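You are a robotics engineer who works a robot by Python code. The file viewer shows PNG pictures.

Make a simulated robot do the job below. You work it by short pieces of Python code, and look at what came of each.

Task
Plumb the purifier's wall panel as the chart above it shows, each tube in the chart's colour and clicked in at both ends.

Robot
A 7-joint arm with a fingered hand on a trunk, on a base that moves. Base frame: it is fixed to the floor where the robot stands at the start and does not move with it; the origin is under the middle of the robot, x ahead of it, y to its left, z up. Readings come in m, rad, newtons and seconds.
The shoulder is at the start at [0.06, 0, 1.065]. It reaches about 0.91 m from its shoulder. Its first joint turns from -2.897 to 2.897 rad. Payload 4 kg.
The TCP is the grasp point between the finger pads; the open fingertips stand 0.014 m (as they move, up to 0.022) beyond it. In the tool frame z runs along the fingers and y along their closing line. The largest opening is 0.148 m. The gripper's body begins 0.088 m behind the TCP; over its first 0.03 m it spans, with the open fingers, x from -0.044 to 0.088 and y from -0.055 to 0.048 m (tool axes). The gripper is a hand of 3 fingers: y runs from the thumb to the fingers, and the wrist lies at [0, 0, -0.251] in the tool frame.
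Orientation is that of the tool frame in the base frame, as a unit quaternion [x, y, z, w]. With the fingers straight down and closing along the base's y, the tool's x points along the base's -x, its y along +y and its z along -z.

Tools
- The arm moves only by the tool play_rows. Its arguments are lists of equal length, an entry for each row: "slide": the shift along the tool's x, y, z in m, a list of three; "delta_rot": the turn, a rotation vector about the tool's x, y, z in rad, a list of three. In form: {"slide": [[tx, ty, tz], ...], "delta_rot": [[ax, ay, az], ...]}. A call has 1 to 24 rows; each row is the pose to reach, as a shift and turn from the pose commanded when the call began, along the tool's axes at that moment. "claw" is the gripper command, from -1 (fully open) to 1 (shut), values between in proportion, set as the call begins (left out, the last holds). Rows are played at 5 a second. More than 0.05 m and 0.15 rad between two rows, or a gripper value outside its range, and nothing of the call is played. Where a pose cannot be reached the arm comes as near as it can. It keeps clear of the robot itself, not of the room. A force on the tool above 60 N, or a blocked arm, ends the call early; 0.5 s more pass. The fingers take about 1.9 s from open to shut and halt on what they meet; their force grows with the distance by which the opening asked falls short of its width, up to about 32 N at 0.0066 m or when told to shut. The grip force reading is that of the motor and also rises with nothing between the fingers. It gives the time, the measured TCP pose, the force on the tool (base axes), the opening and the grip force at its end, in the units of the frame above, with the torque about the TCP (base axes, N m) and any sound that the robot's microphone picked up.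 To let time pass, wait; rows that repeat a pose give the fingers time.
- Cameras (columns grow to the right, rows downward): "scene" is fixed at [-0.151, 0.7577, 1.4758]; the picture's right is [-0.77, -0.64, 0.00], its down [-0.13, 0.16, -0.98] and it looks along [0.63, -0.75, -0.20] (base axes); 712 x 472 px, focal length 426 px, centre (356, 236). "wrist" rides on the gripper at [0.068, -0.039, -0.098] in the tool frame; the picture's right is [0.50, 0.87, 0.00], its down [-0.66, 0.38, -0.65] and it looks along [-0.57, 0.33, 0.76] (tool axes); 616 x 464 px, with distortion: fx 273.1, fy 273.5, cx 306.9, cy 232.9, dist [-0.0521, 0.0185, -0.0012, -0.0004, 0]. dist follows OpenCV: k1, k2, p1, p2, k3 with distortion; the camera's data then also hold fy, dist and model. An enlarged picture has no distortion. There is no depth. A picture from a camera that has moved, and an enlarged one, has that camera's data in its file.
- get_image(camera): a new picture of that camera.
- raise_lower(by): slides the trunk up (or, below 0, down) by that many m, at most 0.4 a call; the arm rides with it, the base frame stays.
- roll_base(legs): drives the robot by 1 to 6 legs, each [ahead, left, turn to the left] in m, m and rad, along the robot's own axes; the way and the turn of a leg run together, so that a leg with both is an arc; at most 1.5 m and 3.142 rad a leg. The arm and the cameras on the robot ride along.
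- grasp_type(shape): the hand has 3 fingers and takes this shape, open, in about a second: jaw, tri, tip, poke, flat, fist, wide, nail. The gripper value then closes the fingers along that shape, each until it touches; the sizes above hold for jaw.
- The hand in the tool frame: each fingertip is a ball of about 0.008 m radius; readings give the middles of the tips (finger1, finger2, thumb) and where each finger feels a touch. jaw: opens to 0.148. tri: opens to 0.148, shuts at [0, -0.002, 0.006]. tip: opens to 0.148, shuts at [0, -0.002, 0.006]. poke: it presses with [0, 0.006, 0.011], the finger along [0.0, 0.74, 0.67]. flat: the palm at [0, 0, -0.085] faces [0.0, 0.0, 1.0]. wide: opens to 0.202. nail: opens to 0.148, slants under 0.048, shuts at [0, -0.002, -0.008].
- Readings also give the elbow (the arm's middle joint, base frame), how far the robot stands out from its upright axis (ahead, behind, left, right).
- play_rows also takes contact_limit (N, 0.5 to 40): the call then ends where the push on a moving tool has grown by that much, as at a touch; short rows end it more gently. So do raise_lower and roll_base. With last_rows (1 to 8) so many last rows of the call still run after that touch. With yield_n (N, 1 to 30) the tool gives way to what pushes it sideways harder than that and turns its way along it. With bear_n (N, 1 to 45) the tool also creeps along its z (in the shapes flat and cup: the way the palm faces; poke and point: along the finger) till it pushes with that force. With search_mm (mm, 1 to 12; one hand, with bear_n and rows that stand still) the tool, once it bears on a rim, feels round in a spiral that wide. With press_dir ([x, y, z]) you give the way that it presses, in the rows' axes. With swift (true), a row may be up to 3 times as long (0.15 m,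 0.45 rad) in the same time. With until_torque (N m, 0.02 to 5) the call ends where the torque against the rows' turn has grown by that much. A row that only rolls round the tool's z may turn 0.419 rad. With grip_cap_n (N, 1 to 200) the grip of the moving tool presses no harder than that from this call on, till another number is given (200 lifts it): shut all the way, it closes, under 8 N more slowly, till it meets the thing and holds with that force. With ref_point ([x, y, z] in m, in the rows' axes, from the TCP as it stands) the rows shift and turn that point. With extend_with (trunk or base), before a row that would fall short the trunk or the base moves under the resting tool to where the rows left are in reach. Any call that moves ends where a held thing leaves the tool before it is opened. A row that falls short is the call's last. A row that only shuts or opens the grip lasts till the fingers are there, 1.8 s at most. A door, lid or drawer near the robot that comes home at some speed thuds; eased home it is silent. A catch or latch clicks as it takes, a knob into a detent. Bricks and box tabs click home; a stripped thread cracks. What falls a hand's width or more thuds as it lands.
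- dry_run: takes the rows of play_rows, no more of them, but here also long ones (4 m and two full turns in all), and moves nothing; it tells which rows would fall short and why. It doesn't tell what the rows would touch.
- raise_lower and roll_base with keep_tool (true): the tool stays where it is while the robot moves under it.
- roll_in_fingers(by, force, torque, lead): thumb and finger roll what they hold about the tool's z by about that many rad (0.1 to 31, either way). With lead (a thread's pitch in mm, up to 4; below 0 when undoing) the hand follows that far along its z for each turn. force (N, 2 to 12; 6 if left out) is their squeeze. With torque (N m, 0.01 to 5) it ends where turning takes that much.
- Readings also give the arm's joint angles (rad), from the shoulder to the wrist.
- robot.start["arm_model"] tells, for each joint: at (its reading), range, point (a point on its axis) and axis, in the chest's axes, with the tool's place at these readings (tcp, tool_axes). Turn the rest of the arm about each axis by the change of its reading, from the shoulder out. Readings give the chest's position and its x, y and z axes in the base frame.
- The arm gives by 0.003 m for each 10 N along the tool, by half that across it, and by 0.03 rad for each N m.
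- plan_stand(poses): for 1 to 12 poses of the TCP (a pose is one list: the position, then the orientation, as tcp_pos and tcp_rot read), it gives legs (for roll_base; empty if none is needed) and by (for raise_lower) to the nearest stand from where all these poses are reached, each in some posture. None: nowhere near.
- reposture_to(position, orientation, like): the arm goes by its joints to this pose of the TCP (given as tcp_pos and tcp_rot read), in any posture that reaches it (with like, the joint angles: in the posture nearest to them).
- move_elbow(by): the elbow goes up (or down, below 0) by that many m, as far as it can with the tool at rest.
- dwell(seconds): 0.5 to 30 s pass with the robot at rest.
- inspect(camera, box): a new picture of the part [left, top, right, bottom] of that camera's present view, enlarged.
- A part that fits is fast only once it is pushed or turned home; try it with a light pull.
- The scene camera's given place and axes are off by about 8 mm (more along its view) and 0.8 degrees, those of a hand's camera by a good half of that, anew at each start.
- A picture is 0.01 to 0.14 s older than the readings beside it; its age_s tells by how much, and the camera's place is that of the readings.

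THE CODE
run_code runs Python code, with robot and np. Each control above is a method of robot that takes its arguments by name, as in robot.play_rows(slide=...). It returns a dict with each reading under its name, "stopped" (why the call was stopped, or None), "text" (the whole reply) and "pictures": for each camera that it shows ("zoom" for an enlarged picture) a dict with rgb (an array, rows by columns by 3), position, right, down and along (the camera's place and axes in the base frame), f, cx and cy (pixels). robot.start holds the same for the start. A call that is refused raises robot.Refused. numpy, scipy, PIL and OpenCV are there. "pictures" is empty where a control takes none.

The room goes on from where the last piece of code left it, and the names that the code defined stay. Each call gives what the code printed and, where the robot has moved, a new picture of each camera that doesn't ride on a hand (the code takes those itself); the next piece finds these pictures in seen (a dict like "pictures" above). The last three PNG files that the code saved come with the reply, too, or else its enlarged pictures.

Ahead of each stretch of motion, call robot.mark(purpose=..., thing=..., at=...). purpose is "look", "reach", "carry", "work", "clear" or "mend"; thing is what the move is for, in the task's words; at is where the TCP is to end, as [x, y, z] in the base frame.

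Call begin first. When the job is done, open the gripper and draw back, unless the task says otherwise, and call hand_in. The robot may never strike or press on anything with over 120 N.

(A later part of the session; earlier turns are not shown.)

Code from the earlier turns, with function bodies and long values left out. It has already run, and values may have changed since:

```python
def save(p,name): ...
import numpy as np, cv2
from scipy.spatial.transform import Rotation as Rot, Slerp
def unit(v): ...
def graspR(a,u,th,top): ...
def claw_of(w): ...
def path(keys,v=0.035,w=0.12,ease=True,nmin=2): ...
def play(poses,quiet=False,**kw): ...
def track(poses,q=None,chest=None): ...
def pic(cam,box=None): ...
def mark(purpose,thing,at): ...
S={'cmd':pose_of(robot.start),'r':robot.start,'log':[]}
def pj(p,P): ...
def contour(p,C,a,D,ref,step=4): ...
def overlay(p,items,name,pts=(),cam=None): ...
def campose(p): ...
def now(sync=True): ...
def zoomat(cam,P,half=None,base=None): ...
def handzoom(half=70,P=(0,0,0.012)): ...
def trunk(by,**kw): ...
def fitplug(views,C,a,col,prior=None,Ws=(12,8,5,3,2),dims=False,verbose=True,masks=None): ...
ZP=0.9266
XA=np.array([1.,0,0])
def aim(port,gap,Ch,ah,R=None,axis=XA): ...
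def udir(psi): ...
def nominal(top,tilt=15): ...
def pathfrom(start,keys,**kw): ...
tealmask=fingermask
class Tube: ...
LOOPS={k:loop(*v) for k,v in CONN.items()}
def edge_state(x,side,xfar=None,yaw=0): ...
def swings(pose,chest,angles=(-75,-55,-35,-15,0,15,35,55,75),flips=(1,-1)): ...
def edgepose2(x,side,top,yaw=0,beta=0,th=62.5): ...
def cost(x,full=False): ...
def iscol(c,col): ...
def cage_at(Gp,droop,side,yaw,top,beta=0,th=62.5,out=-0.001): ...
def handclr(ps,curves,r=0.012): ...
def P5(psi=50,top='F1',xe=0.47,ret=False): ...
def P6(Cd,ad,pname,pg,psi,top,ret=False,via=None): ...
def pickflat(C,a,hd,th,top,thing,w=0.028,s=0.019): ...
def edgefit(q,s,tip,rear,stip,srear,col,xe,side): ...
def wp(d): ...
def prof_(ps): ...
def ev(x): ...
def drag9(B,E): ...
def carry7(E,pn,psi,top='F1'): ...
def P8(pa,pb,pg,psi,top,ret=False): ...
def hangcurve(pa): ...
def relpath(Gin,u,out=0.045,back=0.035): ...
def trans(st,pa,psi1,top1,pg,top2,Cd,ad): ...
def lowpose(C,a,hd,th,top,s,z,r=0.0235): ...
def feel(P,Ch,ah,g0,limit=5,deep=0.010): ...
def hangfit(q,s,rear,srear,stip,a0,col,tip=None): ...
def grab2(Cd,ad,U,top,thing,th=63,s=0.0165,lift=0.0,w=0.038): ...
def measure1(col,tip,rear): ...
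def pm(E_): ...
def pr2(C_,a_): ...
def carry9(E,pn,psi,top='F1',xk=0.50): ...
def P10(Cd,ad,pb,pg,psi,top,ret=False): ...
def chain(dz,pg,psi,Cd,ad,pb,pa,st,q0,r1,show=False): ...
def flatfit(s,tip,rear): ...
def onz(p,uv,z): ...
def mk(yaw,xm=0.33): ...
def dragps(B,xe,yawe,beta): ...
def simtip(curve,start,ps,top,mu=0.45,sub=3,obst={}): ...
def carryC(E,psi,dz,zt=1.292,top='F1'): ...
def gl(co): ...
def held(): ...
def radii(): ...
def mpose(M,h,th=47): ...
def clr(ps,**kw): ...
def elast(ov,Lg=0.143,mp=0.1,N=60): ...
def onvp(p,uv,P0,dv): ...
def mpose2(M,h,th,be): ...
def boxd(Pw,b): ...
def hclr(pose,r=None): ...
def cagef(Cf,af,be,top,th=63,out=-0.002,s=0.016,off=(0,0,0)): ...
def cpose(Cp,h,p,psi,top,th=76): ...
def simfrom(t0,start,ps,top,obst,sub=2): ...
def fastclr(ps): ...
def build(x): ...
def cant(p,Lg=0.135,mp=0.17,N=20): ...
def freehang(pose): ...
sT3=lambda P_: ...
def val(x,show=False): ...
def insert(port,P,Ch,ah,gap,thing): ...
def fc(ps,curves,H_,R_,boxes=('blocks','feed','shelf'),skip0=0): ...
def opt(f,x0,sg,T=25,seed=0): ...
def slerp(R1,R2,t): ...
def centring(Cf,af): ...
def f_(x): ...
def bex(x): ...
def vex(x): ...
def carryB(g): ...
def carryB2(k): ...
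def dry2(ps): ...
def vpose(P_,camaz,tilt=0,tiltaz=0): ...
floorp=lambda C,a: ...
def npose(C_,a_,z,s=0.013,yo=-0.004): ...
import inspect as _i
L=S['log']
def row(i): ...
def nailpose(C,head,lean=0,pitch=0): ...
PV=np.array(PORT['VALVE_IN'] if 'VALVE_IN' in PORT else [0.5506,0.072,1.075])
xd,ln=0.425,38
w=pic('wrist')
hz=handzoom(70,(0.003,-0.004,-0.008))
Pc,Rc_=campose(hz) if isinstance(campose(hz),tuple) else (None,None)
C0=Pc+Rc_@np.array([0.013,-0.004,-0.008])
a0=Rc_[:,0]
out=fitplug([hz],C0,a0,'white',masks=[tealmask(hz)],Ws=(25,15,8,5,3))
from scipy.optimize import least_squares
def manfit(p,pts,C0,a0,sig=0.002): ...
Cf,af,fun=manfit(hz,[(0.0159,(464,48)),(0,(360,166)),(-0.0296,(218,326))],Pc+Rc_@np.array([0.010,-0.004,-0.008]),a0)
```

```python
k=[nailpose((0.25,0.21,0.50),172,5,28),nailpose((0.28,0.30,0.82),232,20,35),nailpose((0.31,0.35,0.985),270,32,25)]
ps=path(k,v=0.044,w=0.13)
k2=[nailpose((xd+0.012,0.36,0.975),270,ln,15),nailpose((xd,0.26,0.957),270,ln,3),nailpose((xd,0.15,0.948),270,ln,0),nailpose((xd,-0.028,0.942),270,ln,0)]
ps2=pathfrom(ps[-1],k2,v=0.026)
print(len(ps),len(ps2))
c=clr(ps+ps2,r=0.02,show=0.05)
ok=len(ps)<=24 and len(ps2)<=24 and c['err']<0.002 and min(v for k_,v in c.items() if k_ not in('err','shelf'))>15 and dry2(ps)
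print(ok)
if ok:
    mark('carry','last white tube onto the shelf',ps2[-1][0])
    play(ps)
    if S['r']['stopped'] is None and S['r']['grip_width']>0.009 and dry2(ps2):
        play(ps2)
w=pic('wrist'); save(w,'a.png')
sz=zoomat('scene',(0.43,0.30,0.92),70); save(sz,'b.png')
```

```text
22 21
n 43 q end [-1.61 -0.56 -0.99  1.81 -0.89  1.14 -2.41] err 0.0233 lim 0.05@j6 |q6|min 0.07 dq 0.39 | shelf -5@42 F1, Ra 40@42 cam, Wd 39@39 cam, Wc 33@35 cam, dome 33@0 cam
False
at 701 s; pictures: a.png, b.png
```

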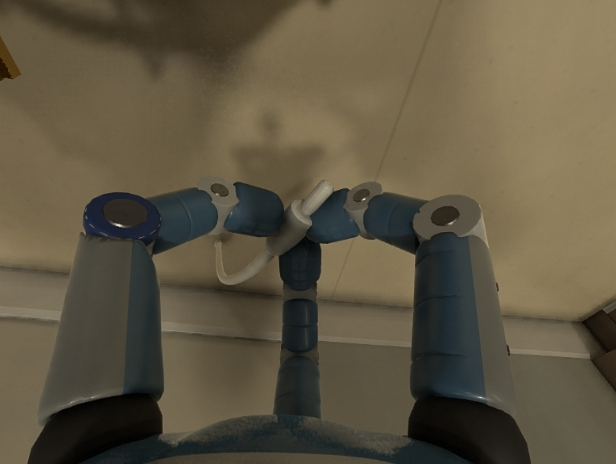

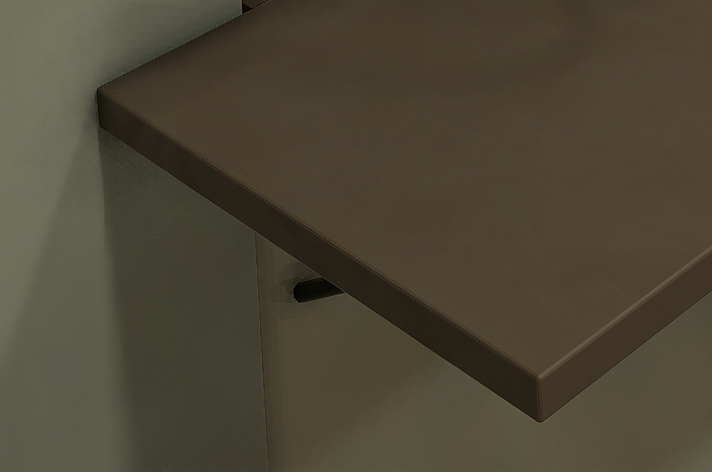

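```python
best=[]
for (p1,p2,p3,l2,l3) in ((20,20,12,30,38),(15,15,10,35,40),(20,10,5,35,40),(25,25,15,40,45),(10,10,5,30,38)):
    k=[nailpose((0.26,0.21,0.50),175,10,p1),nailpose((0.29,0.29,0.82),232,l2,p2),nailpose((0.32,0.345,0.985),270,l3,p3)]
    ps=path(k,v=0.044,w=0.13)
    k2=[nailpose((xd+0.012,0.35,0.972),270,ln,p3*0.6),nailpose((xd,0.26,0.957),270,ln,1),nailpose((xd,0.15,0.948),270,ln,0),nailpose((xd,-0.028,0.942),270,ln,0)]
    ps2=pathfrom(ps[-1],k2,v=0.026)
    print((p1,p2,p3,l2,l3),len(ps),len(ps2))
    c=clr(ps+ps2,r=0.02,show=0.05); d=dry2(ps)
    best.append((ps,ps2))
```

```text
(20, 20, 12, 30, 38) 21 20
n 41 q end [-0.82 -0.23 -0.6   1.81 -0.31  0.88 -2.84] err 0.0001 lim 0.16@j7 |q6|min 0.07 dq 0.21 | shelf -5@40 F1, Ra 40@40 cam, Wd 39@37 cam, Wc 33@33 cam, dome 34@0 cam
    every row is in reach
(15, 15, 10, 35, 40) 21 20
n 41 q end [-0.92 -0.25 -0.68  1.81 -0.36  0.9  -2.8 ] err 0.0001 lim 0.20@j7 |q6|min 0.08 dq 0.20 | shelf -5@40 F1, Ra 40@40 cam, Wd 39@37 cam, Wc 33@33 cam, dome 33@0 cam
    every row is in reach
(20, 10, 5, 35, 40) 21 20
n 41 q end [-0.9  -0.25 -0.66  1.81 -0.35  0.89 -2.81] err 0.0001 lim 0.19@j7 |q6|min 0.07 dq 0.21 | shelf -5@40 F1, Ra 40@40 cam, Wd 39@37 cam, Wc 33@33 cam, dome 34@0 cam
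    every row is in reach
(25, 25, 15, 40, 45) 22 20
n 42 q end [-0.79 -0.23 -0.58  1.81 -0.3   0.88 -2.85] err 0.0001 lim 0.15@j7 |q6|min 0.06 dq 0.23 | shelf -5@41 F1, Ra 40@41 cam, Wd 39@38 cam, Wc 33@34 cam, dome 34@0 cam
    every row is in reach
(10, 10, 5, 30, 38) 21 20
n 41 q end [-0.99 -0.27 -0.73  1.81 -0.4   0.91 -2.77] err 0.0001 lim 0.23@j7 |q6|min 0.09 dq 0.18 | shelf -5@40 F1, Ra 40@40 cam, Wd 39@37 cam, Wc 33@33 cam, dome 33@0 cam
    every row is in reach
at 701 s; pictures: scene
```

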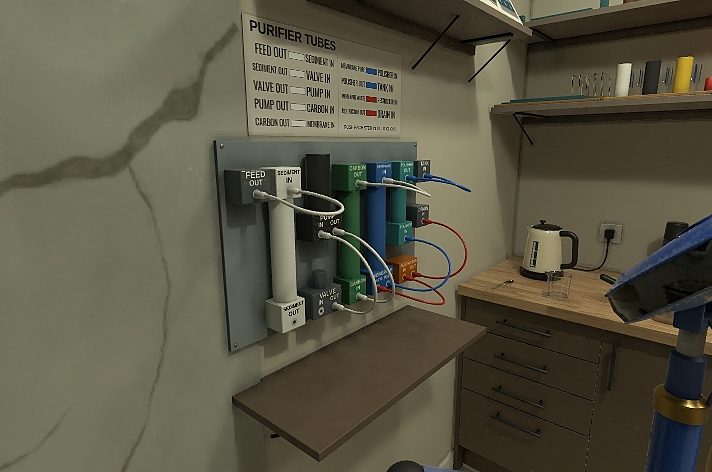

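```python
ps,ps2=best[0]
mark('carry','last white tube onto the shelf',ps2[-1][0])
play(ps)
if S['r']['stopped'] is None and S['r']['grip_width']>0.009 and dry2(ps2):
    play(ps2)
w=pic('wrist'); save(w,'a.png')
sz=zoomat('scene',(0.43,0.30,0.92),70); save(sz,'b.png')
```

```text
t 705.8 stop None | p [0.3187 0.3403 0.9745] dcmd mm [-3.1 -2.9 -1.9] deg [-0.22 -0.41 -0.39] | F [-0.2, -0.1, 0.0] M [-0.02, -0.05, 0.02] | w 0.0132 gf 4.7 | q [-1.271, 0.384, -0.175, 1.019, -0.62, 1.583, -2.157]
    {'touch': [[0.0089, 0.0028, -0.0094], [-0.0093, 0.0006, -0.0055], [-0.0005, -0.0111, -0.0081]], "joints allow a turn about the tool's z of": [5.934, -0.873]}
    every row is in reach
t 710.5 stop None | p [ 0.4228 -0.0302  0.9326] dcmd mm [-4.  -2.2 -0.6] deg [-0.31 -0.3  -0.11] | F [0.2, -0.2, 0.1] M [0.01, -0.03, 0.0] | w 0.0139 gf 3.2 | q [-0.82, -0.253, -0.593, 1.838, -0.346, 0.873, -2.817]
    {'touch': [[0.0087, 0.0013, -0.0131], [-0.0094, 0.001, -0.0068], [-0.0007, -0.0112, -0.0098]], "joints allow a turn about the tool's z of": [6.109, -0.698]}
at 712 s; pictures: scene, a.png, b.png
```

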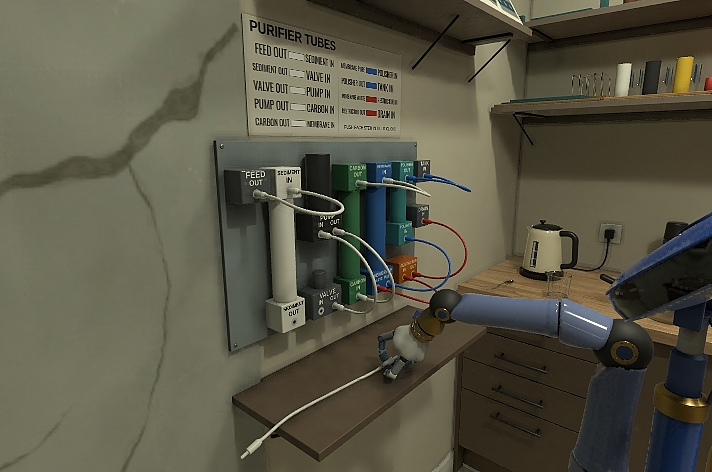

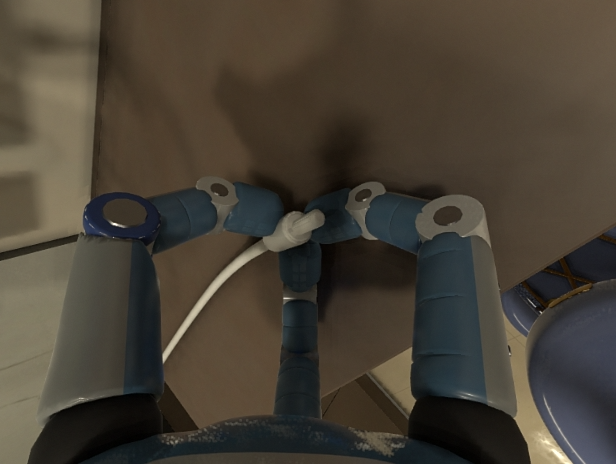

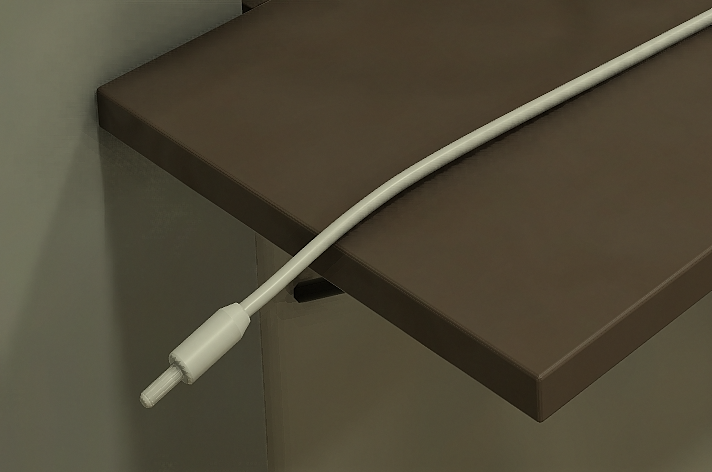

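```python
sz=zoomat('scene',(0.43,0.30,0.92),70)
e=onz(sz,(334,226),0.9235); e2=onz(sz,(600,73),0.9235); print(e,e2)
dv=unit(np.r_[(e-e2)[:2],0]); print(dv)
tip=onvp(sz,(146,402),e,dv); rear=onvp(sz,(246,308),e,dv); print(tip,rear,np.linalg.norm(tip-rear))
a_=unit(tip-rear); C_=tip-a_*0.0159; print(C_,a_,np.degrees(np.arcsin(a_[2])))
Ce,ae,cv=edge_state(e[0],1); print(Ce)
overlay(sz,[(Ce,ae)],'a.png',pts=[(0.343,0.287,0.92),(0.62,0.287,0.92)])
```

```text
[0.4624 0.2842 0.9235] [0.4558 0.1392 0.9235]
[0.0452 0.999  0.    ]
[0.4663 0.3711 0.8958] [0.4643 0.3263 0.9102] 0.04706662528497391
[0.4656 0.356  0.9007] [ 0.0431  0.9509 -0.3064] -17.839895806099687
[0.4624 0.3673 0.8957]
Traceback (most recent call last):
  File "code357", line 7, in <module>
    overlay(sz,[(Ce,ae)],'a.png',pts=[(0.343,0.287,0.92),(0.62,0.287,0.92)])
    ~~~~~~~^^^^^^^^^^^^^^^^^^^^^^^^^^^^^^^^^^^^^^^^^^^^^^^^^^^^^^^^^^^^^^^^^
ValueError: too many values to unpack (expected 2)
at 715 s; pictures: 971_zoom.png
```

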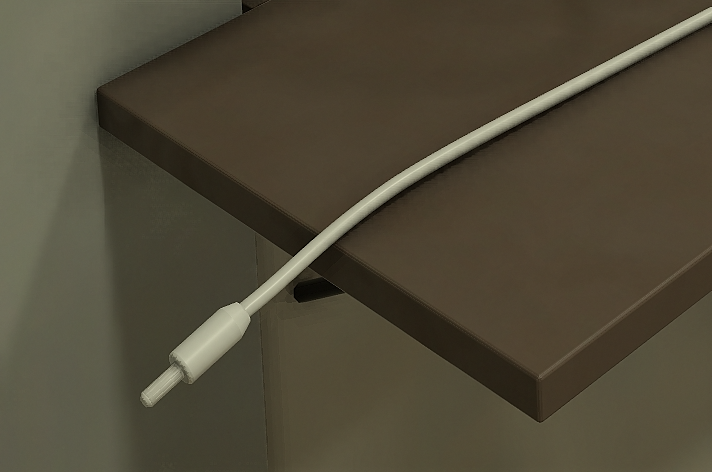

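```python
P_,R_=S['cmd']
P1=(P_+[0.003,0.012,-0.001],R_)
E=edgepose2(0.466,1,'F1'); PRE=(E[0]-0.095*E[1][:,2]+[0,0,0.008],E[1])
up=(P1[0]-0.04*R_[:,2]+[0,0.0,0.012],R_)
mid=(np.array([0.39,0.12,1.0]),slerp(R_,E[1],0.42))
psr=[P1,P1]+pathfrom(P1,[up,mid,PRE],v=0.04,w=0.145)
print(len(psr)); c=clr(psr,r=0.025,show=0.04); c2=clr([PRE,PRE],r=0.082,show=0.05,q=np.array([-0.47,0.4,0.0,1.1,0.64,1.31,-0.12]))
mark('carry','last white tube onto the shelf',P1[0])
play(path([P1],v=0.006,nmin=3))
if len(psr)<=26 and c['err']<0.002 and min(v for k_,v in c.items() if k_ not in('err','shelf'))>12:
    mark('clear','last white tube',up[0])
    if len(psr)>24: psr=psr[len(psr)-24:]
    play([P1,P1],claw=claw_of(0.034))
    mark('reach','overhanging plug of the last white tube',PRE[0])
    psr=path([up,mid,PRE],v=0.04,w=0.145)
    if dry2(psr): play(psr)
w=pic('wrist'); save(w,'a.png')
sz=zoomat('scene',(0.43,0.30,0.92),70); save(sz,'b.png')
```

```text
24
n 24 q end [-0.31  0.89  0.75  0.08 -0.03  1.83  0.15] err 0.0082 lim 0.05@j4 |q6|min 0.87 dq 0.85 | shelf -8@0 F1, blocks 36@21 wrist, Wc -12@17 forearm
n 2 q end [-0.35  0.65 -0.02  0.55  0.68  1.64 -0.03] err 0.0000 lim 0.36@j6 |q6|min 1.64 dq 0.00 | shelf 25@0 T, blocks 36@0 wrist, Wc 6@0 forearm
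t 716.3 stop None | p [ 0.4251 -0.0194  0.932 ] dcmd mm [-4.7 -3.4 -0.2] deg [-0.25 -0.3  -0.26] | F [-1.1, -0.1, -0.6] M [-0.02, 0.02, 0.03] | w 0.0143 gf 3.5 | q [-0.822, -0.234, -0.572, 1.829, -0.349, 0.874, -2.786]
    {'touch': [[0.0087, 0.0011, -0.0132], [-0.01, 0.0011, -0.0083], [-0.0011, -0.0098, -0.0106]], "joints allow a turn about the tool's z of": [6.109, -0.698]}
at 717 s; pictures: scene, a.png, b.png
```

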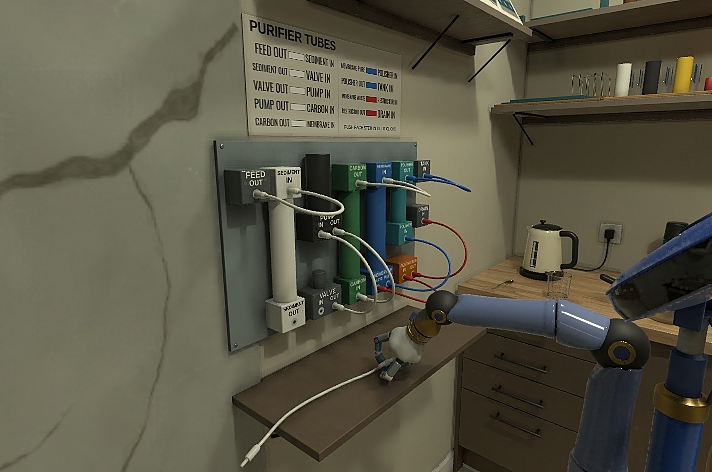

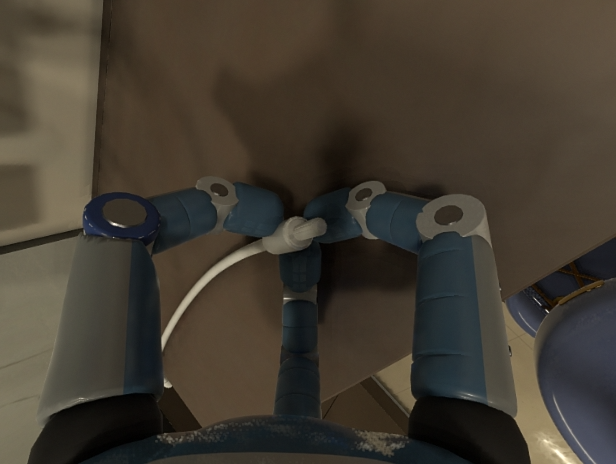

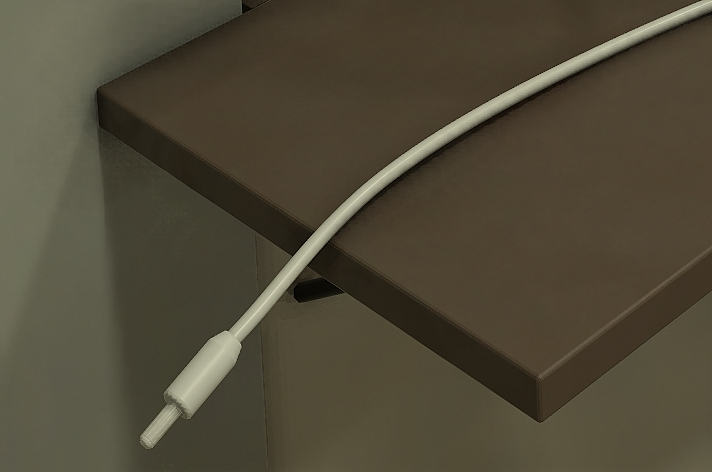

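```python
P1=S['cmd']
mark('clear','last white tube',P1[0])
play([P1,P1],claw=claw_of(0.034))
w=pic('wrist'); save(w,'a.png')
sz=zoomat('scene',(0.43,0.30,0.92),70); save(sz,'b.png')
```

```text
t 719.2 stop None | p [ 0.425  -0.0197  0.9319] dcmd mm [-4.8 -3.7 -0.3] deg [-0.25 -0.3  -0.26] | F [0.7, -0.2, -0.4] M [-0.01, -0.03, 0.02] | w 0.0328 gf 0.1 | q [-0.822, -0.236, -0.572, 1.829, -0.349, 0.874, -2.787]
    {'mean force': [-0.08, -0.27, 0.01], "joints allow a turn about the tool's z of": [6.109, -0.698]}
at 719 s; pictures: scene, a.png, b.png
```

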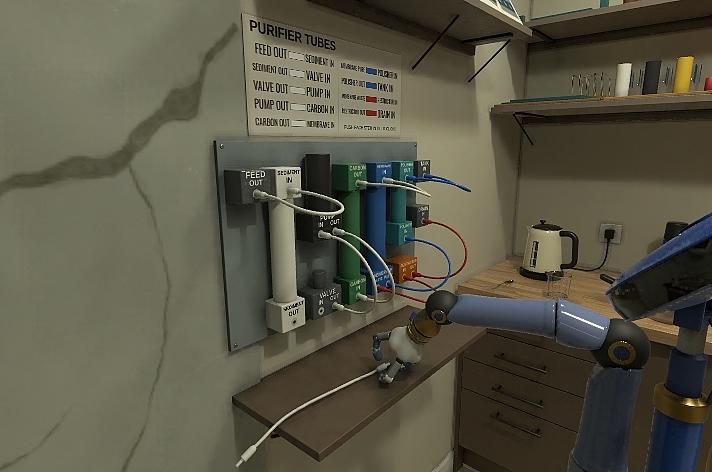

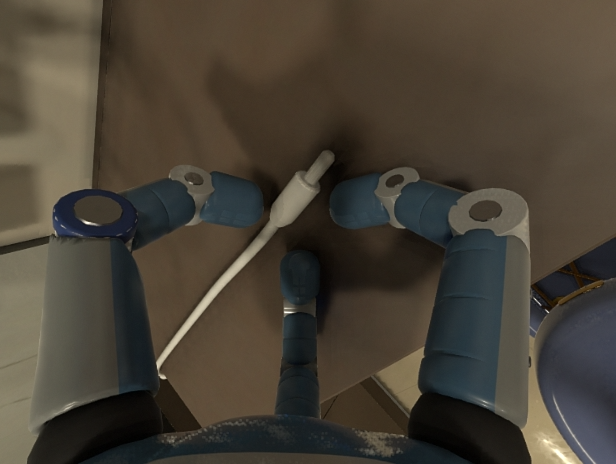

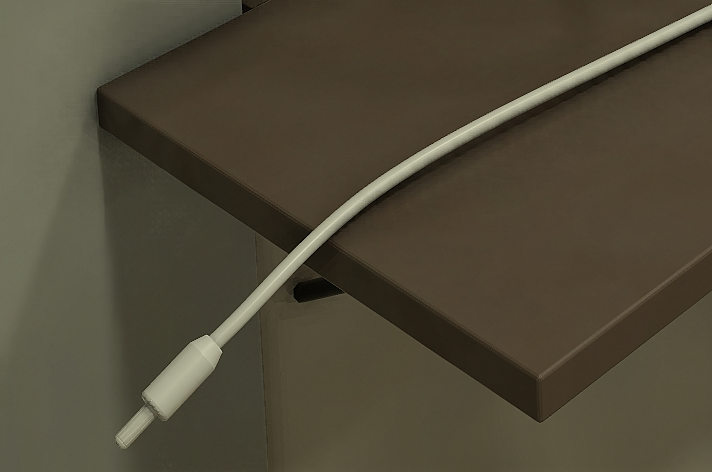

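```python
sz2=zoomat('scene',(0.43,0.30,0.92),70); w=pic('wrist')
d=np.abs(sz2['rgb'].astype(int)-sz['rgb'].astype(int)).mean(2); print((d>30).sum())
nf=onz(w,(305,184),ZP); nt=onz(w,(328,156),ZP); nr=onz(w,(275,224),ZP); print(nf,nt,nr)
e=onz(sz2,(324,229),0.9235); print(e)
dv=unit(np.r_[(e-nr)[:2],0]); print(dv)
tip=onvp(sz2,(123,441),e,dv); rear=onvp(sz2,(214,341),e,dv); print(tip,rear,np.linalg.norm(tip-rear))
a_=unit(tip-rear); C_=tip-a_*0.0159; print(C_,a_,np.degrees(np.arcsin(a_[2])), np.linalg.norm(C_-e), np.linalg.norm(e-nf))
save(sz2,'b.png')
```

```text
0
[ 0.4401 -0.0292  0.9266] [ 0.4384 -0.0467  0.9266] [0.4419 0.0003 0.9266]
[0.4639 0.288  0.9235]
[0.0762 0.9971 0.    ]
[0.4709 0.3789 0.8817] [0.4678 0.3391 0.9016] 0.044650779229178865
[0.4698 0.3648 0.8888] [ 0.0682  0.8919 -0.4471] -26.560537602891937 0.08449399561619708 0.31805653493804215
at 719 s; pictures: b.png
```

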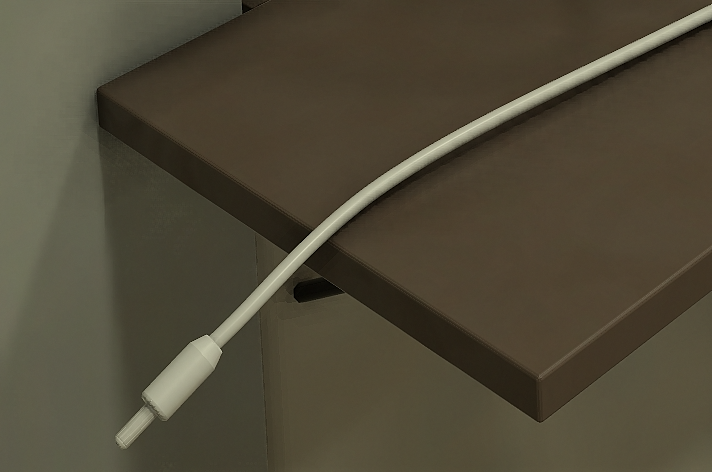

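```python
print(S['r']['elbow'],S['r']['chest position'])
Cf=np.array([0.468,0.367,0.889]); af=unit([0.07,0.89,-0.45])
print(cagef(Cf,af,0,'F1'), cagef(Cf,af,25,'F1')[1][:,2])
chn=np.array(S['r']['chest position'])
def qof(o): return [x for x in o if isinstance(x,np.ndarray) and x.shape==(7,)][0] if isinstance(o,(tuple,list)) else o
import io,contextlib
def qclr(ps,**kw):
    with contextlib.redirect_stdout(io.StringIO()): return clr(ps,**kw)
for ly in (0,0.10,0.18):
  for be in (0,20,35):
    ch=chn+[0,ly,0]
    E=cagef(Cf,af,be,'F1',th=62); PRE=(E[0]+[-0.01,-0.015,0.085],E[1])
    txt=''
    for nm,P_,r_ in (('cage',E,0.02),('pre',PRE,0.082)):
        out=swings(P_,ch,angles=(-35,0,35),flips=(1,)); cs=[qclr([P_,P_],r=r_,chest=ch,q=qof(o),show=0.2) for o in out[:3]]
        txt+=' | %s q4 %.2f Wc %s shelf %s blocks %s'%(nm,qof(out[0])[3] if out else -1,[c.get('Wc') for c in cs],[c.get('shelf') for c in cs][:1],[c.get('blocks') for c in cs][:1])
    print(ly,be,txt)
```

```text
[-0.0444, -0.0962, 1.1116] [-0.0858, -0.0505, 0.7776]
(array([0.4666, 0.3489, 0.8984]), array([[-0.4437,  0.895 ,  0.0464],
       [ 0.7355,  0.3341,  0.5895],
       [ 0.5121,  0.2956, -0.8065]])) [ 0.2391  0.5935 -0.7685]
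0 0  | cage q4 0.82 Wc [65.0, 81.0, 100.0] shelf [1.0] blocks [48.0] | pre q4 -1.00 Wc [] shelf [] blocks []
0 20  | cage q4 1.10 Wc [72.0, 93.0, 112.0] shelf [-4.0] blocks [88.0] | pre q4 0.79 Wc [60.0, 71.0, 81.0] shelf [11.0] blocks [93.0]
0 35  | cage q4 1.29 Wc [83.0, 103.0, 113.0] shelf [-10.0] blocks [110.0] | pre q4 1.04 Wc [67.0, 82.0, 82.0] shelf [-2.0] blocks [103.0]
0.1 0  | cage q4 1.10 Wc [72.0, 96.0, 115.0] shelf [1.0] blocks [48.0] | pre q4 0.76 Wc [59.0, 72.0, 81.0] shelf [29.0] blocks [57.0]
0.1 20  | cage q4 1.32 Wc [85.0, 105.0, 113.0] shelf [-4.0] blocks [88.0] | pre q4 1.06 Wc [69.0, 81.0, 81.0] shelf [11.0] blocks [93.0]
0.1 35  | cage q4 1.49 Wc [95.0, 113.0, 113.0] shelf [-10.0] blocks [110.0] | pre q4 1.25 Wc [80.0, 82.0, 82.0] shelf [-2.0] blocks [103.0]
0.18 0  | cage q4 1.20 Wc [86.0, 107.0, 120.0] shelf [1.0] blocks [48.0] | pre q4 0.89 Wc [70.0, 81.0] shelf [29.0] blocks [57.0]
0.18 20  | cage q4 1.42 Wc [97.0, 113.0, 113.0] shelf [-4.0] blocks [88.0] | pre q4 1.15 Wc [80.0, 81.0, 81.0] shelf [11.0] blocks [93.0]
0.18 35  | cage q4 1.57 Wc [107.0, 113.0, 113.0] shelf [-10.0] blocks [110.0] | pre q4 1.33 Wc [82.0, 82.0, 82.0] shelf [-2.0] blocks [103.0]
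at 719 s; pictures: none, as the robot has not moved
```

```python
import time
cv=np.array([Cf-af*0.0296,[0.464,0.287,0.924],[0.453,0.14,0.9235],[0.442,0.0,0.925],[0.4384,-0.045,0.9266]])
E=cagef(Cf,af,0,'F1',th=62)
G=aim(PV,0.026,*nominal('F1',14),graspR(XA,udir(92),76,'F1'))
print(G[0])
print(cpose((0.45,0.3,1.0),45,0,45,'F1'))
ps=pathfrom(E,[cpose((0.46,0.37,0.99),80,-12,10,'F1'),cpose((0.47,0.27,1.06),45,-3,45,'F1'),cpose((0.46,0.10,1.078),5,0,85,'F1'),G],v=0.03,w=0.12)
t0=time.time(); out=simtip(cv,E,ps,'F1'); print(time.time()-t0,type(out),len(out),[type(o) for o in out])
for o in out:
    if isinstance(o,np.ndarray): print(o.shape)
    elif isinstance(o,list): print(len(o),type(o[0]),np.shape(o[0]))
    elif isinstance(o,dict): print(o)
    else: print([k for k in vars(o)],[m for m in dir(o) if not m.startswith('_')])
```

```text
[0.4889 0.073  1.0753]
(array([0.4354, 0.2866, 1.0009]), array([[-0.522 ,  0.276 ,  0.8071],
       [ 0.8183, -0.1049,  0.5651],
       [ 0.2406,  0.9554, -0.1711]]))
2.9901318550109863 <class 'tuple'> 2 [<class 'numpy.ndarray'>, <class 'Tube'>]
(21, 6)
['c', 'n', 'h', 'k', 'mu', 'm', 'rad', 'd', 'P', 'N', '_', 'G', 'A'] ['A', 'G', 'N', 'P', 'c', 'curve', 'd', 'follow', 'h', 'k', 'm', 'mu', 'n', 'plug', 'rad', 'sdf', 'step']
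at 719 s; pictures: none, as the robot has not moved
```

```python
print(out[0]); t=out[1]; print(t.curve()[::4], t.plug() if callable(t.plug) else t.plug)
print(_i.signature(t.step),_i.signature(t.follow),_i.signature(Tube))
print(LOOPS['Wc'][::max(1,len(LOOPS['Wc'])//10)])
```

```text
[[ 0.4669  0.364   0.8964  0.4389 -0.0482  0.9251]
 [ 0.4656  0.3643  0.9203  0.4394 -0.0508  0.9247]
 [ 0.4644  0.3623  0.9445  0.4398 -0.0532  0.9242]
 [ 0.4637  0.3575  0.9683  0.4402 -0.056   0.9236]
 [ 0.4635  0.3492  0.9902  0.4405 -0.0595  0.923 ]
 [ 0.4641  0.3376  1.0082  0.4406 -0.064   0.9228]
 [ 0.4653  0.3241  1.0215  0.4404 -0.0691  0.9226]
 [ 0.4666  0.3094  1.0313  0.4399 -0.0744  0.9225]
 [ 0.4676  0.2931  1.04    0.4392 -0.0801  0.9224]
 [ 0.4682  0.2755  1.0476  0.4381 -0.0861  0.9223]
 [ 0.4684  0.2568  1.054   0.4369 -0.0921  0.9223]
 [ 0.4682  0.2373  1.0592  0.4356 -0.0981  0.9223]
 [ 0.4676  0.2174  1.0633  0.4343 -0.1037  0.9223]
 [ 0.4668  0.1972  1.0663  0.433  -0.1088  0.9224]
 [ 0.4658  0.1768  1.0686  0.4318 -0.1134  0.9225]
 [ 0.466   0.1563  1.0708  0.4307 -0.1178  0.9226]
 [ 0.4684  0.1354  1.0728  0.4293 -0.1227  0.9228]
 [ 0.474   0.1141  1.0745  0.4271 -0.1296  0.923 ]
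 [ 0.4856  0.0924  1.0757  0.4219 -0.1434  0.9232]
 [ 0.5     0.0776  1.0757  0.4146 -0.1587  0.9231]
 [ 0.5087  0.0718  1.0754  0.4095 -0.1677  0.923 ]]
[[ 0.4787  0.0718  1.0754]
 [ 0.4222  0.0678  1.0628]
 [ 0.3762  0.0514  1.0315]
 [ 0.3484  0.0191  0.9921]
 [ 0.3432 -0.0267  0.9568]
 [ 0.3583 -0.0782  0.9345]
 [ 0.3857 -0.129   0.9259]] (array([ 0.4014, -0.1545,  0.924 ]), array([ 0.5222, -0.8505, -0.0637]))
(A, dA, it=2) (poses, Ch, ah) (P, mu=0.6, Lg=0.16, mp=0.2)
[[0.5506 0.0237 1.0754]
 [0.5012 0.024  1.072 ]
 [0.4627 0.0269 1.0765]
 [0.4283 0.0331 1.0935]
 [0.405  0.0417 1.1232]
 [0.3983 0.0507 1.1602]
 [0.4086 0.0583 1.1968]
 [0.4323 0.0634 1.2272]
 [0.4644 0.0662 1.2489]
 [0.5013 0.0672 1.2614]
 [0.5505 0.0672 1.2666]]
at 719 s; pictures: none, as the robot has not moved
```

```python
def rr(i):
    e=L[i]; r=e if isinstance(e,dict) else [x for x in e if isinstance(x,dict)][0]; return r
last=None
for i in range(20,228):
    r=rr(i)
    if 0.003<r['grip_width']<0.02 and r['shape']=='jaw':
        R=Rot.from_quat(r['tcp_rot']).as_matrix(); ft=np.array(r['fingertips'])
        print("%3d t%6.1f p%s zz%5.2f gf%4.1f rad %s"%(i,r['time'],np.round(r['tcp_pos'],2),R[2,2],r['grasp_force'],np.round(np.linalg.norm(ft[:,:2],axis=1)*1000,1)))
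```

```text
20 t  70.4 p[ 0.53 -0.07  1.38] zz-0.24 gf22.5 rad [12.9 10.4  8.8]
 21 t  71.7 p[ 0.53 -0.07  1.38] zz-0.24 gf21.8 rad [14.5 10.4 10. ]
 25 t  81.0 p[ 0.39 -0.07  1.07] zz-0.89 gf12.4 rad [ 9.9 13.2 11.4]
 26 t  90.5 p[ 0.49 -0.18  1.38] zz-0.12 gf21.7 rad [ 9.7 13.2 10.6]
 27 t  93.9 p[ 0.52 -0.18  1.37] zz-0.13 gf22.3 rad [ 9.7 13.2 10.8]
 28 t  96.2 p[ 0.53 -0.18  1.37] zz-0.12 gf22.2 rad [10.8 13.6  9.8]
 29 t  97.9 p[ 0.53 -0.18  1.37] zz-0.12 gf22.6 rad [ 9.2 12.8  9.8]
 36 t 112.6 p[ 0.49 -0.34  0.94] zz-0.70 gf 0.1 rad [14.8 14.5 14.8]
 37 t 113.9 p[ 0.49 -0.34  0.94] zz-0.70 gf 4.9 rad [12.8 12.5 10.3]
 38 t 116.0 p[ 0.48 -0.47  0.93] zz-0.70 gf 4.9 rad [12.8 12.5 10.3]
 41 t 120.4 p[ 0.48 -0.47  0.92] zz-0.78 gf11.9 rad [12.1 12.3  8. ]
 42 t 126.1 p[ 0.48 -0.49  0.91] zz-0.75 gf11.8 rad [13.1 11.7  8. ]
 44 t 129.6 p[ 0.49 -0.49  0.9 ] zz-0.76 gf 7.1 rad [12.  12.9 13.1]
 45 t 139.5 p[ 0.49 -0.29  1.38] zz-0.24 gf21.8 rad [ 9.  13.1  8.3]
 46 t 144.2 p[ 0.52 -0.29  1.38] zz-0.24 gf22.2 rad [10.5 13.2  9.4]
 47 t 146.9 p[ 0.54 -0.29  1.38] zz-0.24 gf22.2 rad [10.9 13.5  7.9]
 48 t 148.2 p[ 0.53 -0.29  1.38] zz-0.24 gf21.6 rad [ 8.8 13.8 10.7]
 52 t 157.6 p[ 0.39 -0.29  1.07] zz-0.91 gf10.0 rad [10.4 12.1 13.7]
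 53 t 162.1 p[ 0.48 -0.39  1.38] zz-0.04 gf21.4 rad [ 8.3 12.1 11. ]
 54 t 165.7 p[ 0.52 -0.39  1.37] zz-0.06 gf21.4 rad [ 8.3 12.1 11. ]
 55 t 167.8 p[ 0.53 -0.39  1.37] zz-0.06 gf21.0 rad [ 9.8 12.6 10.5]
 56 t 169.1 p[ 0.53 -0.39  1.37] zz-0.06 gf21.0 rad [ 9.8 12.7 12.2]
 62 t 182.8 p[ 0.55 -0.32  0.94] zz-0.62 gf 4.8 rad [14.2 12.6  8.8]
 63 t 186.0 p[ 0.48 -0.5   0.91] zz-0.75 gf 5.2 rad [13.  12.4  8.8]
 65 t 188.6 p[ 0.49 -0.49  0.9 ] zz-0.77 gf 6.7 rad [13.4 11.4 12.9]
 66 t 201.7 p[ 0.49 -0.38  1.24] zz-0.19 gf20.6 rad [13.5  9.9  9.4]
 67 t 206.4 p[ 0.52 -0.38  1.24] zz-0.13 gf21.4 rad [12.9  9.9  9.4]
 68 t 208.6 p[ 0.54 -0.38  1.24] zz-0.13 gf21.1 rad [13.9  9.9  8.7]
 69 t 209.9 p[ 0.53 -0.38  1.24] zz-0.13 gf21.1 rad [13.4  9.2 10.2]
 75 t 222.1 p[ 0.41 -0.39  0.95] zz-0.71 gf12.3 rad [12.2 12.6 11.3]
 76 t 224.7 p[ 0.49 -0.33  1.08] zz 0.10 gf21.4 rad [12.  10.7 10.5]
 77 t 227.5 p[ 0.52 -0.33  1.07] zz 0.14 gf21.3 rad [12.  10.7 10.5]
 78 t 229.4 p[ 0.53 -0.33  1.07] zz 0.14 gf20.7 rad [12.  10.7 10.1]
 79 t 230.7 p[ 0.53 -0.33  1.07] zz 0.14 gf20.4 rad [12.6 10.7 10.3]
 85 t 243.9 p[ 0.39 -0.34  0.94] zz-0.65 gf 5.3 rad [13.7 12.4 11.2]
 86 t 246.6 p[ 0.38 -0.5   0.91] zz-0.74 gf 5.3 rad [13.4 12.4 11.2]
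 88 t 249.5 p[ 0.38 -0.5   0.9 ] zz-0.77 gf 4.6 rad [13.  12.  11.9]
 89 t 254.8 p[ 0.49 -0.29  1.2 ] zz-0.24 gf21.6 rad [14.2 10.6  8.5]
 90 t 257.9 p[ 0.52 -0.29  1.2 ] zz-0.28 gf21.0 rad [14.2 10.7  8.5]
 91 t 260.3 p[ 0.53 -0.28  1.2 ] zz-0.29 gf20.7 rad [14.2 10.3  7.6]
 92 t 262.0 p[ 0.53 -0.29  1.2 ] zz-0.28 gf21.2 rad [13.1 10.1  9.7]
 96 t 272.3 p[ 0.39 -0.28  0.95] zz-0.71 gf 8.6 rad [10.4 15.9 10.1]
 97 t 275.0 p[ 0.49 -0.2   1.07] zz-0.02 gf15.0 rad [ 9.5 14.5  9. ]
 98 t 277.9 p[ 0.52 -0.2   1.07] zz 0.04 gf21.0 rad [ 8.8 14.8  9. ]
 99 t 279.9 p[ 0.53 -0.2   1.07] zz 0.05 gf21.6 rad [ 9.2 15.8  9. ]
100 t 281.2 p[ 0.53 -0.2   1.07] zz 0.05 gf21.1 rad [ 9.3 15.4  9. ]
106 t 295.6 p[0.47 0.18 0.94] zz-0.65 gf 5.2 rad [ 8.1 15.  13.2]
107 t 298.3 p[0.47 0.35 0.91] zz-0.76 gf 2.6 rad [10.1 10.5 10.2]
109 t 301.0 p[0.47 0.35 0.91] zz-0.77 gf 6.8 rad [13.2 11.6 11.9]
110 t 310.8 p[ 0.49 -0.15  1.08] zz-0.19 gf20.8 rad [ 9.8 13.   8.6]
111 t 315.2 p[ 0.52 -0.15  1.07] zz-0.15 gf20.9 rad [11.3 12.1  8.6]
112 t 317.5 p[ 0.53 -0.15  1.08] zz-0.15 gf20.9 rad [10.2 13.5 10.2]
113 t 319.2 p[ 0.53 -0.15  1.07] zz-0.15 gf21.0 rad [10.9 13.5  9. ]
119 t 330.3 p[ 0.3  -0.15  0.82] zz-0.96 gf12.4 rad [14.  10.4  8.2]
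120 t 334.6 p[ 0.49 -0.29  1.07] zz 0.18 gf21.0 rad [14.   9.1  7.1]
121 t 339.3 p[ 0.52 -0.29  1.07] zz 0.17 gf20.9 rad [14.   9.1  7.1]
122 t 341.6 p[ 0.53 -0.29  1.08] zz 0.18 gf20.7 rad [13.9  9.1  7.1]
123 t 343.3 p[ 0.53 -0.29  1.07] zz 0.18 gf21.2 rad [13.9  9.9  7.8]
129 t 360.6 p[0.59 0.24 0.94] zz-0.54 gf 5.3 rad [11.  15.8 14.3]
130 t 363.1 p[0.5  0.31 0.94] zz-0.69 gf 3.3 rad [10.7 10.3 10.9]
133 t 367.5 p[0.5  0.31 0.93] zz-0.71 gf 3.0 rad [10.2 13.9 13.8]
134 t 369.8 p[0.49 0.36 0.9 ] zz-0.78 gf 3.1 rad [ 9.2 12.  12.5]
136 t 373.6 p[0.49 0.35 0.9 ] zz-0.79 gf 6.8 rad [13.9 11.3 12.2]
137 t 387.2 p[0.49 0.16 1.38] zz-0.23 gf14.8 rad [14.7  8.6  9.4]
138 t 391.9 p[0.52 0.16 1.37] zz-0.13 gf21.1 rad [12.7  9.2  9.9]
139 t 394.9 p[0.53 0.16 1.37] zz-0.13 gf21.0 rad [13.3  9.2  9.2]
140 t 396.6 p[0.53 0.16 1.37] zz-0.13 gf20.9 rad [13.7  9.4  9.2]
144 t 406.5 p[0.39 0.16 1.07] zz-0.91 gf12.3 rad [14.8 10.   9.4]
145 t 412.9 p[0.49 0.24 1.38] zz-0.02 gf21.0 rad [14.8  9.3  7.7]
146 t 417.7 p[0.52 0.25 1.37] zz-0.07 gf21.2 rad [14.   9.3  9.4]
147 t 419.8 p[0.53 0.25 1.38] zz-0.07 gf21.0 rad [15.5  9.3  7.5]
148 t 420.6 p[0.53 0.25 1.38] zz-0.06 gf21.1 rad [15.3  9.3  6.1]
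149 t 421.9 p[0.53 0.25 1.37] zz-0.06 gf21.5 rad [15.8  9.3  7.2]
150 t 423.7 p[0.53 0.25 1.37] zz-0.06 gf21.1 rad [15.8  9.3  7.2]
151 t 425.0 p[0.53 0.25 1.37] zz-0.06 gf21.9 rad [14.6  9.3  8.5]
157 t 437.0 p[0.5  0.19 0.94] zz-0.64 gf 4.4 rad [ 7.  13.8 14.2]
158 t 439.3 p[0.49 0.35 0.91] zz-0.75 gf 3.2 rad [ 9.5  9.8 10.8]
160 t 442.0 p[0.49 0.35 0.91] zz-0.78 gf 7.0 rad [11.5 12.4 11.8]
161 t 446.3 p[0.5  0.02 1.27] zz-0.22 gf21.2 rad [ 8.4 13.8 11.3]
162 t 450.6 p[0.52 0.02 1.27] zz-0.26 gf21.1 rad [10.  13.4 10.1]
163 t 453.3 p[0.53 0.02 1.27] zz-0.26 gf20.6 rad [ 7.2 13.9 10.3]
164 t 455.0 p[0.53 0.02 1.27] zz-0.26 gf21.0 rad [ 8.7 13.2 10.3]
170 t 467.7 p[0.38 0.02 0.96] zz-0.92 gf12.1 rad [ 9.5 13.5 12.5]
171 t 471.3 p[ 0.49 -0.07  1.07] zz 0.22 gf21.2 rad [ 8.9 13.5 11.1]
172 t 474.7 p[ 0.52 -0.07  1.07] zz 0.25 gf21.4 rad [ 9.1 14.  11.1]
173 t 477.0 p[ 0.53 -0.07  1.07] zz 0.26 gf20.8 rad [ 9.1 14.  10.3]
174 t 478.7 p[ 0.53 -0.07  1.07] zz 0.25 gf20.9 rad [ 9.1 12.7 11.6]
178 t 489.0 p[0.42 0.19 0.94] zz-0.64 gf 4.9 rad [ 5.8 14.1 13.5]
179 t 491.4 p[0.43 0.35 0.91] zz-0.75 gf 3.0 rad [ 7.9 14.5 14. ]
181 t 494.2 p[0.43 0.35 0.9 ] zz-0.80 gf 6.7 rad [ 9.7 13.9 13. ]
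182 t 495.5 p[0.43 0.35 0.96] zz-0.80 gf 7.1 rad [ 9.7 14.  13.1]
183 t 500.3 p[0.49 0.07 1.27] zz-0.08 gf20.9 rad [ 4.4 12.9 11.7]
189 t 517.5 p[0.35 0.17 0.94] zz-0.64 gf 4.8 rad [ 7.7 14.9 13.4]
190 t 519.9 p[0.38 0.35 0.91] zz-0.76 gf 3.0 rad [ 9.8 14.5 11.4]
191 t 534.5 p[0.59 0.14 0.95] zz-0.62 gf 3.4 rad [ 9.8 15.6 13.5]
192 t 537.4 p[0.6  0.14 0.94] zz-0.63 gf 2.9 rad [ 9.8 15.6 13.5]
193 t 552.3 p[ 0.6  -0.03  0.95] zz-0.53 gf 3.0 rad [ 9.8 15.2 13.5]
197 t 566.1 p[0.29 0.17 0.9 ] zz-0.72 gf 2.2 rad [12.3 16.3 13.2]
198 t 568.8 p[0.27 0.41 0.98] zz-0.44 gf11.7 rad [ 9.9 15.3 10.9]
199 t 572.5 p[0.37 0.32 1.14] zz-0.39 gf11.7 rad [ 9.3 13.4 10.9]
200 t 579.1 p[0.49 0.07 1.28] zz-0.08 gf11.8 rad [ 9.3 15.2  9.8]
201 t 588.1 p[0.52 0.07 1.27] zz-0.17 gf11.9 rad [ 7.2 15.8  9. ]
202 t 590.9 p[0.53 0.07 1.27] zz-0.16 gf21.2 rad [ 6.1 15.7  7.2]
203 t 591.6 p[0.53 0.07 1.27] zz-0.16 gf21.3 rad [ 7.  16.2  7.2]
205 t 599.8 p[0.52 0.07 1.27] zz-0.10 gf14.8 rad [10.6 11.9 13.1]
206 t 601.6 p[0.53 0.07 1.27] zz-0.10 gf21.0 rad [11.4 12.7 11.2]
207 t 603.0 p[0.53 0.06 1.27] zz-0.09 gf21.0 rad [ 9.3 10.7 12. ]
214 t 618.8 p[0.39 0.07 0.96] zz-0.92 gf11.7 rad [12.5 11.2 13.2]
215 t 624.5 p[0.49 0.02 1.07] zz 0.24 gf17.9 rad [12.7 10.5  9.7]
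216 t 628.1 p[0.52 0.02 1.07] zz 0.23 gf18.0 rad [12.8 10.5  9.9]
217 t 630.4 p[0.53 0.02 1.07] zz 0.24 gf20.7 rad [13.3 10.1  9.1]
218 t 632.1 p[0.53 0.02 1.07] zz 0.23 gf20.9 rad [12.4 10.1 10.6]
224 t 650.6 p[ 0.3  -0.11  0.89] zz-0.66 gf12.3 rad [ 9.5 14.1 10.1]
225 t 652.9 p[ 0.3  -0.11  1.03] zz-0.66 gf11.9 rad [10.4 14.1 10.1]
226 t 668.2 p[ 0.25 -0.15  1.21] zz-0.63 gf11.5 rad [ 8.8 16.2  8. ]
at 719 s; pictures: none, as the robot has not moved
```

```python
P1=S['cmd']; R_=P1[1]
E=cagef(Cf,af,0,'F1',th=62)
M=(np.array([0.405,0.315,0.972]),slerp(R_,E[1],0.96))
up=(P1[0]-0.045*R_[:,2]+[0,0.0,0.012],R_)
cands=[]
for t1,x1,y1 in ((0.3,0.37,0.13),(0.4,0.36,0.16),(0.35,0.37,0.2),(0.45,0.36,0.22)):
    mid=(np.array([x1,y1,0.985]),slerp(R_,E[1],t1))
    psr=path([up,mid,M],v=0.04,w=0.145)
    print(t1,x1,y1); c=clr(psr[2:],r=0.025,show=0.05); cands.append(psr)
qM=track(psr)[-1] if isinstance(track(psr),(list,np.ndarray)) else track(psr)[0][-1]
qM=np.array(qM)[:7]
ch2=chn+[0,0,0.07]; M2=(M[0]+[0,0,0.07],M[1])
clr([M2,M2],r=0.082,chest=ch2,q=qM,show=0.06)
NP=(E[0]-0.03*E[1][:,2]+[0,0,0.008],E[1])
psa=pathfrom(M2,[(NP[0]-0.02*E[1][:,2]+[0,0,0.015],E[1]),NP],v=0.02)+pathfrom(NP,[E],v=0.012)
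clr(psa,r=0.022,chest=ch2,q=qM,show=0.06)
```

```text
0.3 0.37 0.13
n 20 q end [-0.71  0.47 -0.41  0.86  0.7   1.58 -0.09] err 0.0000 lim 0.12@j6 |q6|min 1.20 dq 0.15 | shelf 32@17 T, Wd 49@0 cam, Wc 33@1 palm
0.4 0.36 0.16
n 20 q end [-0.71  0.47 -0.41  0.86  0.7   1.58 -0.09] err 0.0000 lim 0.14@j6 |q6|min 1.20 dq 0.15 | shelf 32@17 T, Wc 33@1 palm
0.35 0.37 0.2
n 20 q end [-0.68  0.47 -0.36  0.86  0.67  1.57 -0.08] err 0.0000 lim 0.08@j6 |q6|min 1.20 dq 0.16 | shelf 33@17 T, Wd 46@0 cam, Wc 32@0 palm
0.45 0.36 0.22
n 20 q end [-0.69  0.47 -0.38  0.86  0.69  1.57 -0.09] err 0.0000 lim 0.11@j6 |q6|min 1.20 dq 0.16 | shelf 33@17 T, Wd 48@0 cam, Wc 32@0 palm
n 2 q end [-0.7   0.47 -0.39  0.86  0.69  1.57 -0.09] err 0.0000 lim 0.44@j6 |q6|min 1.57 dq 0.00 | Wa 32@0 wrist
n 13 q end [-0.69  0.62 -0.36  1.1   0.79  1.23 -0.21] err 0.0001 lim 0.46@j6 |q6|min 1.23 dq 0.04 | shelf -1@10 F2, blocks 48@10 wrist, Wa 41@0 wrist, Wc 56@3 forearm
at 719 s; pictures: none, as the robot has not moved
```

```python
psr=cands[1]
if dry2(psr):
    mark('reach','overhanging plug of the last white tube',E[0])
    play(psr)
    if S['r']['stopped'] is None:
        trunk(0.065)
        r=robot.grasp_type(shape='jaw'); S['r']=r; S['log'].append(r); print(r['stopped'],r['shape'],r['grip_width'],r['tcp_pos'])
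now()
q=zoomat('wrist',Cf,40); s=zoomat('scene',Cf,30)
save(q,'a.png'); save(s,'b.png'); save(pic('wrist'),'c.png')
```

```text
every row is in reach
t 724.2 stop None | p [0.4018 0.311  0.9705] dcmd mm [-3.2 -4.  -1.5] deg [-0.05 -0.19 -0.31] | F [0.7, -0.1, -0.7] M [-0.01, -0.04, 0.04] | w 0.0328 gf 0.1 | q [-0.723, 0.45, -0.415, 0.895, 0.695, 1.56, -0.101]
    {"joints allow a turn about the tool's z of": [3.142, -2.967]}
t 725.5 stop None | p [0.4029 0.313  1.0364] dcmd mm [-2.1 -2.  -0.6] deg [-0.05 -0.19 -0.31] | F [0.4, 0.0, 0.2] M [-0.02, -0.03, 0.0] | w 0.0328 gf 0.0 | q [-0.719, 0.449, -0.407, 0.899, 0.689, 1.555, -0.101]
None jaw 0.1447 [0.403, 0.313, 1.0367]
cam-pose [0.4018 0.3138 1.0377] vs cmd mm [-3.2 -1.2  0.7] deg [-0.05 -0.19 -0.42] vs read [-1.2  0.8  1. ] tips [[0.0705, 0.0398, 0.0059], [-0.0697, 0.0403, 0.0063], [-0.0002, -0.0816, 0.0054]]
at 726 s; pictures: scene, a.png, b.png, c.png
```

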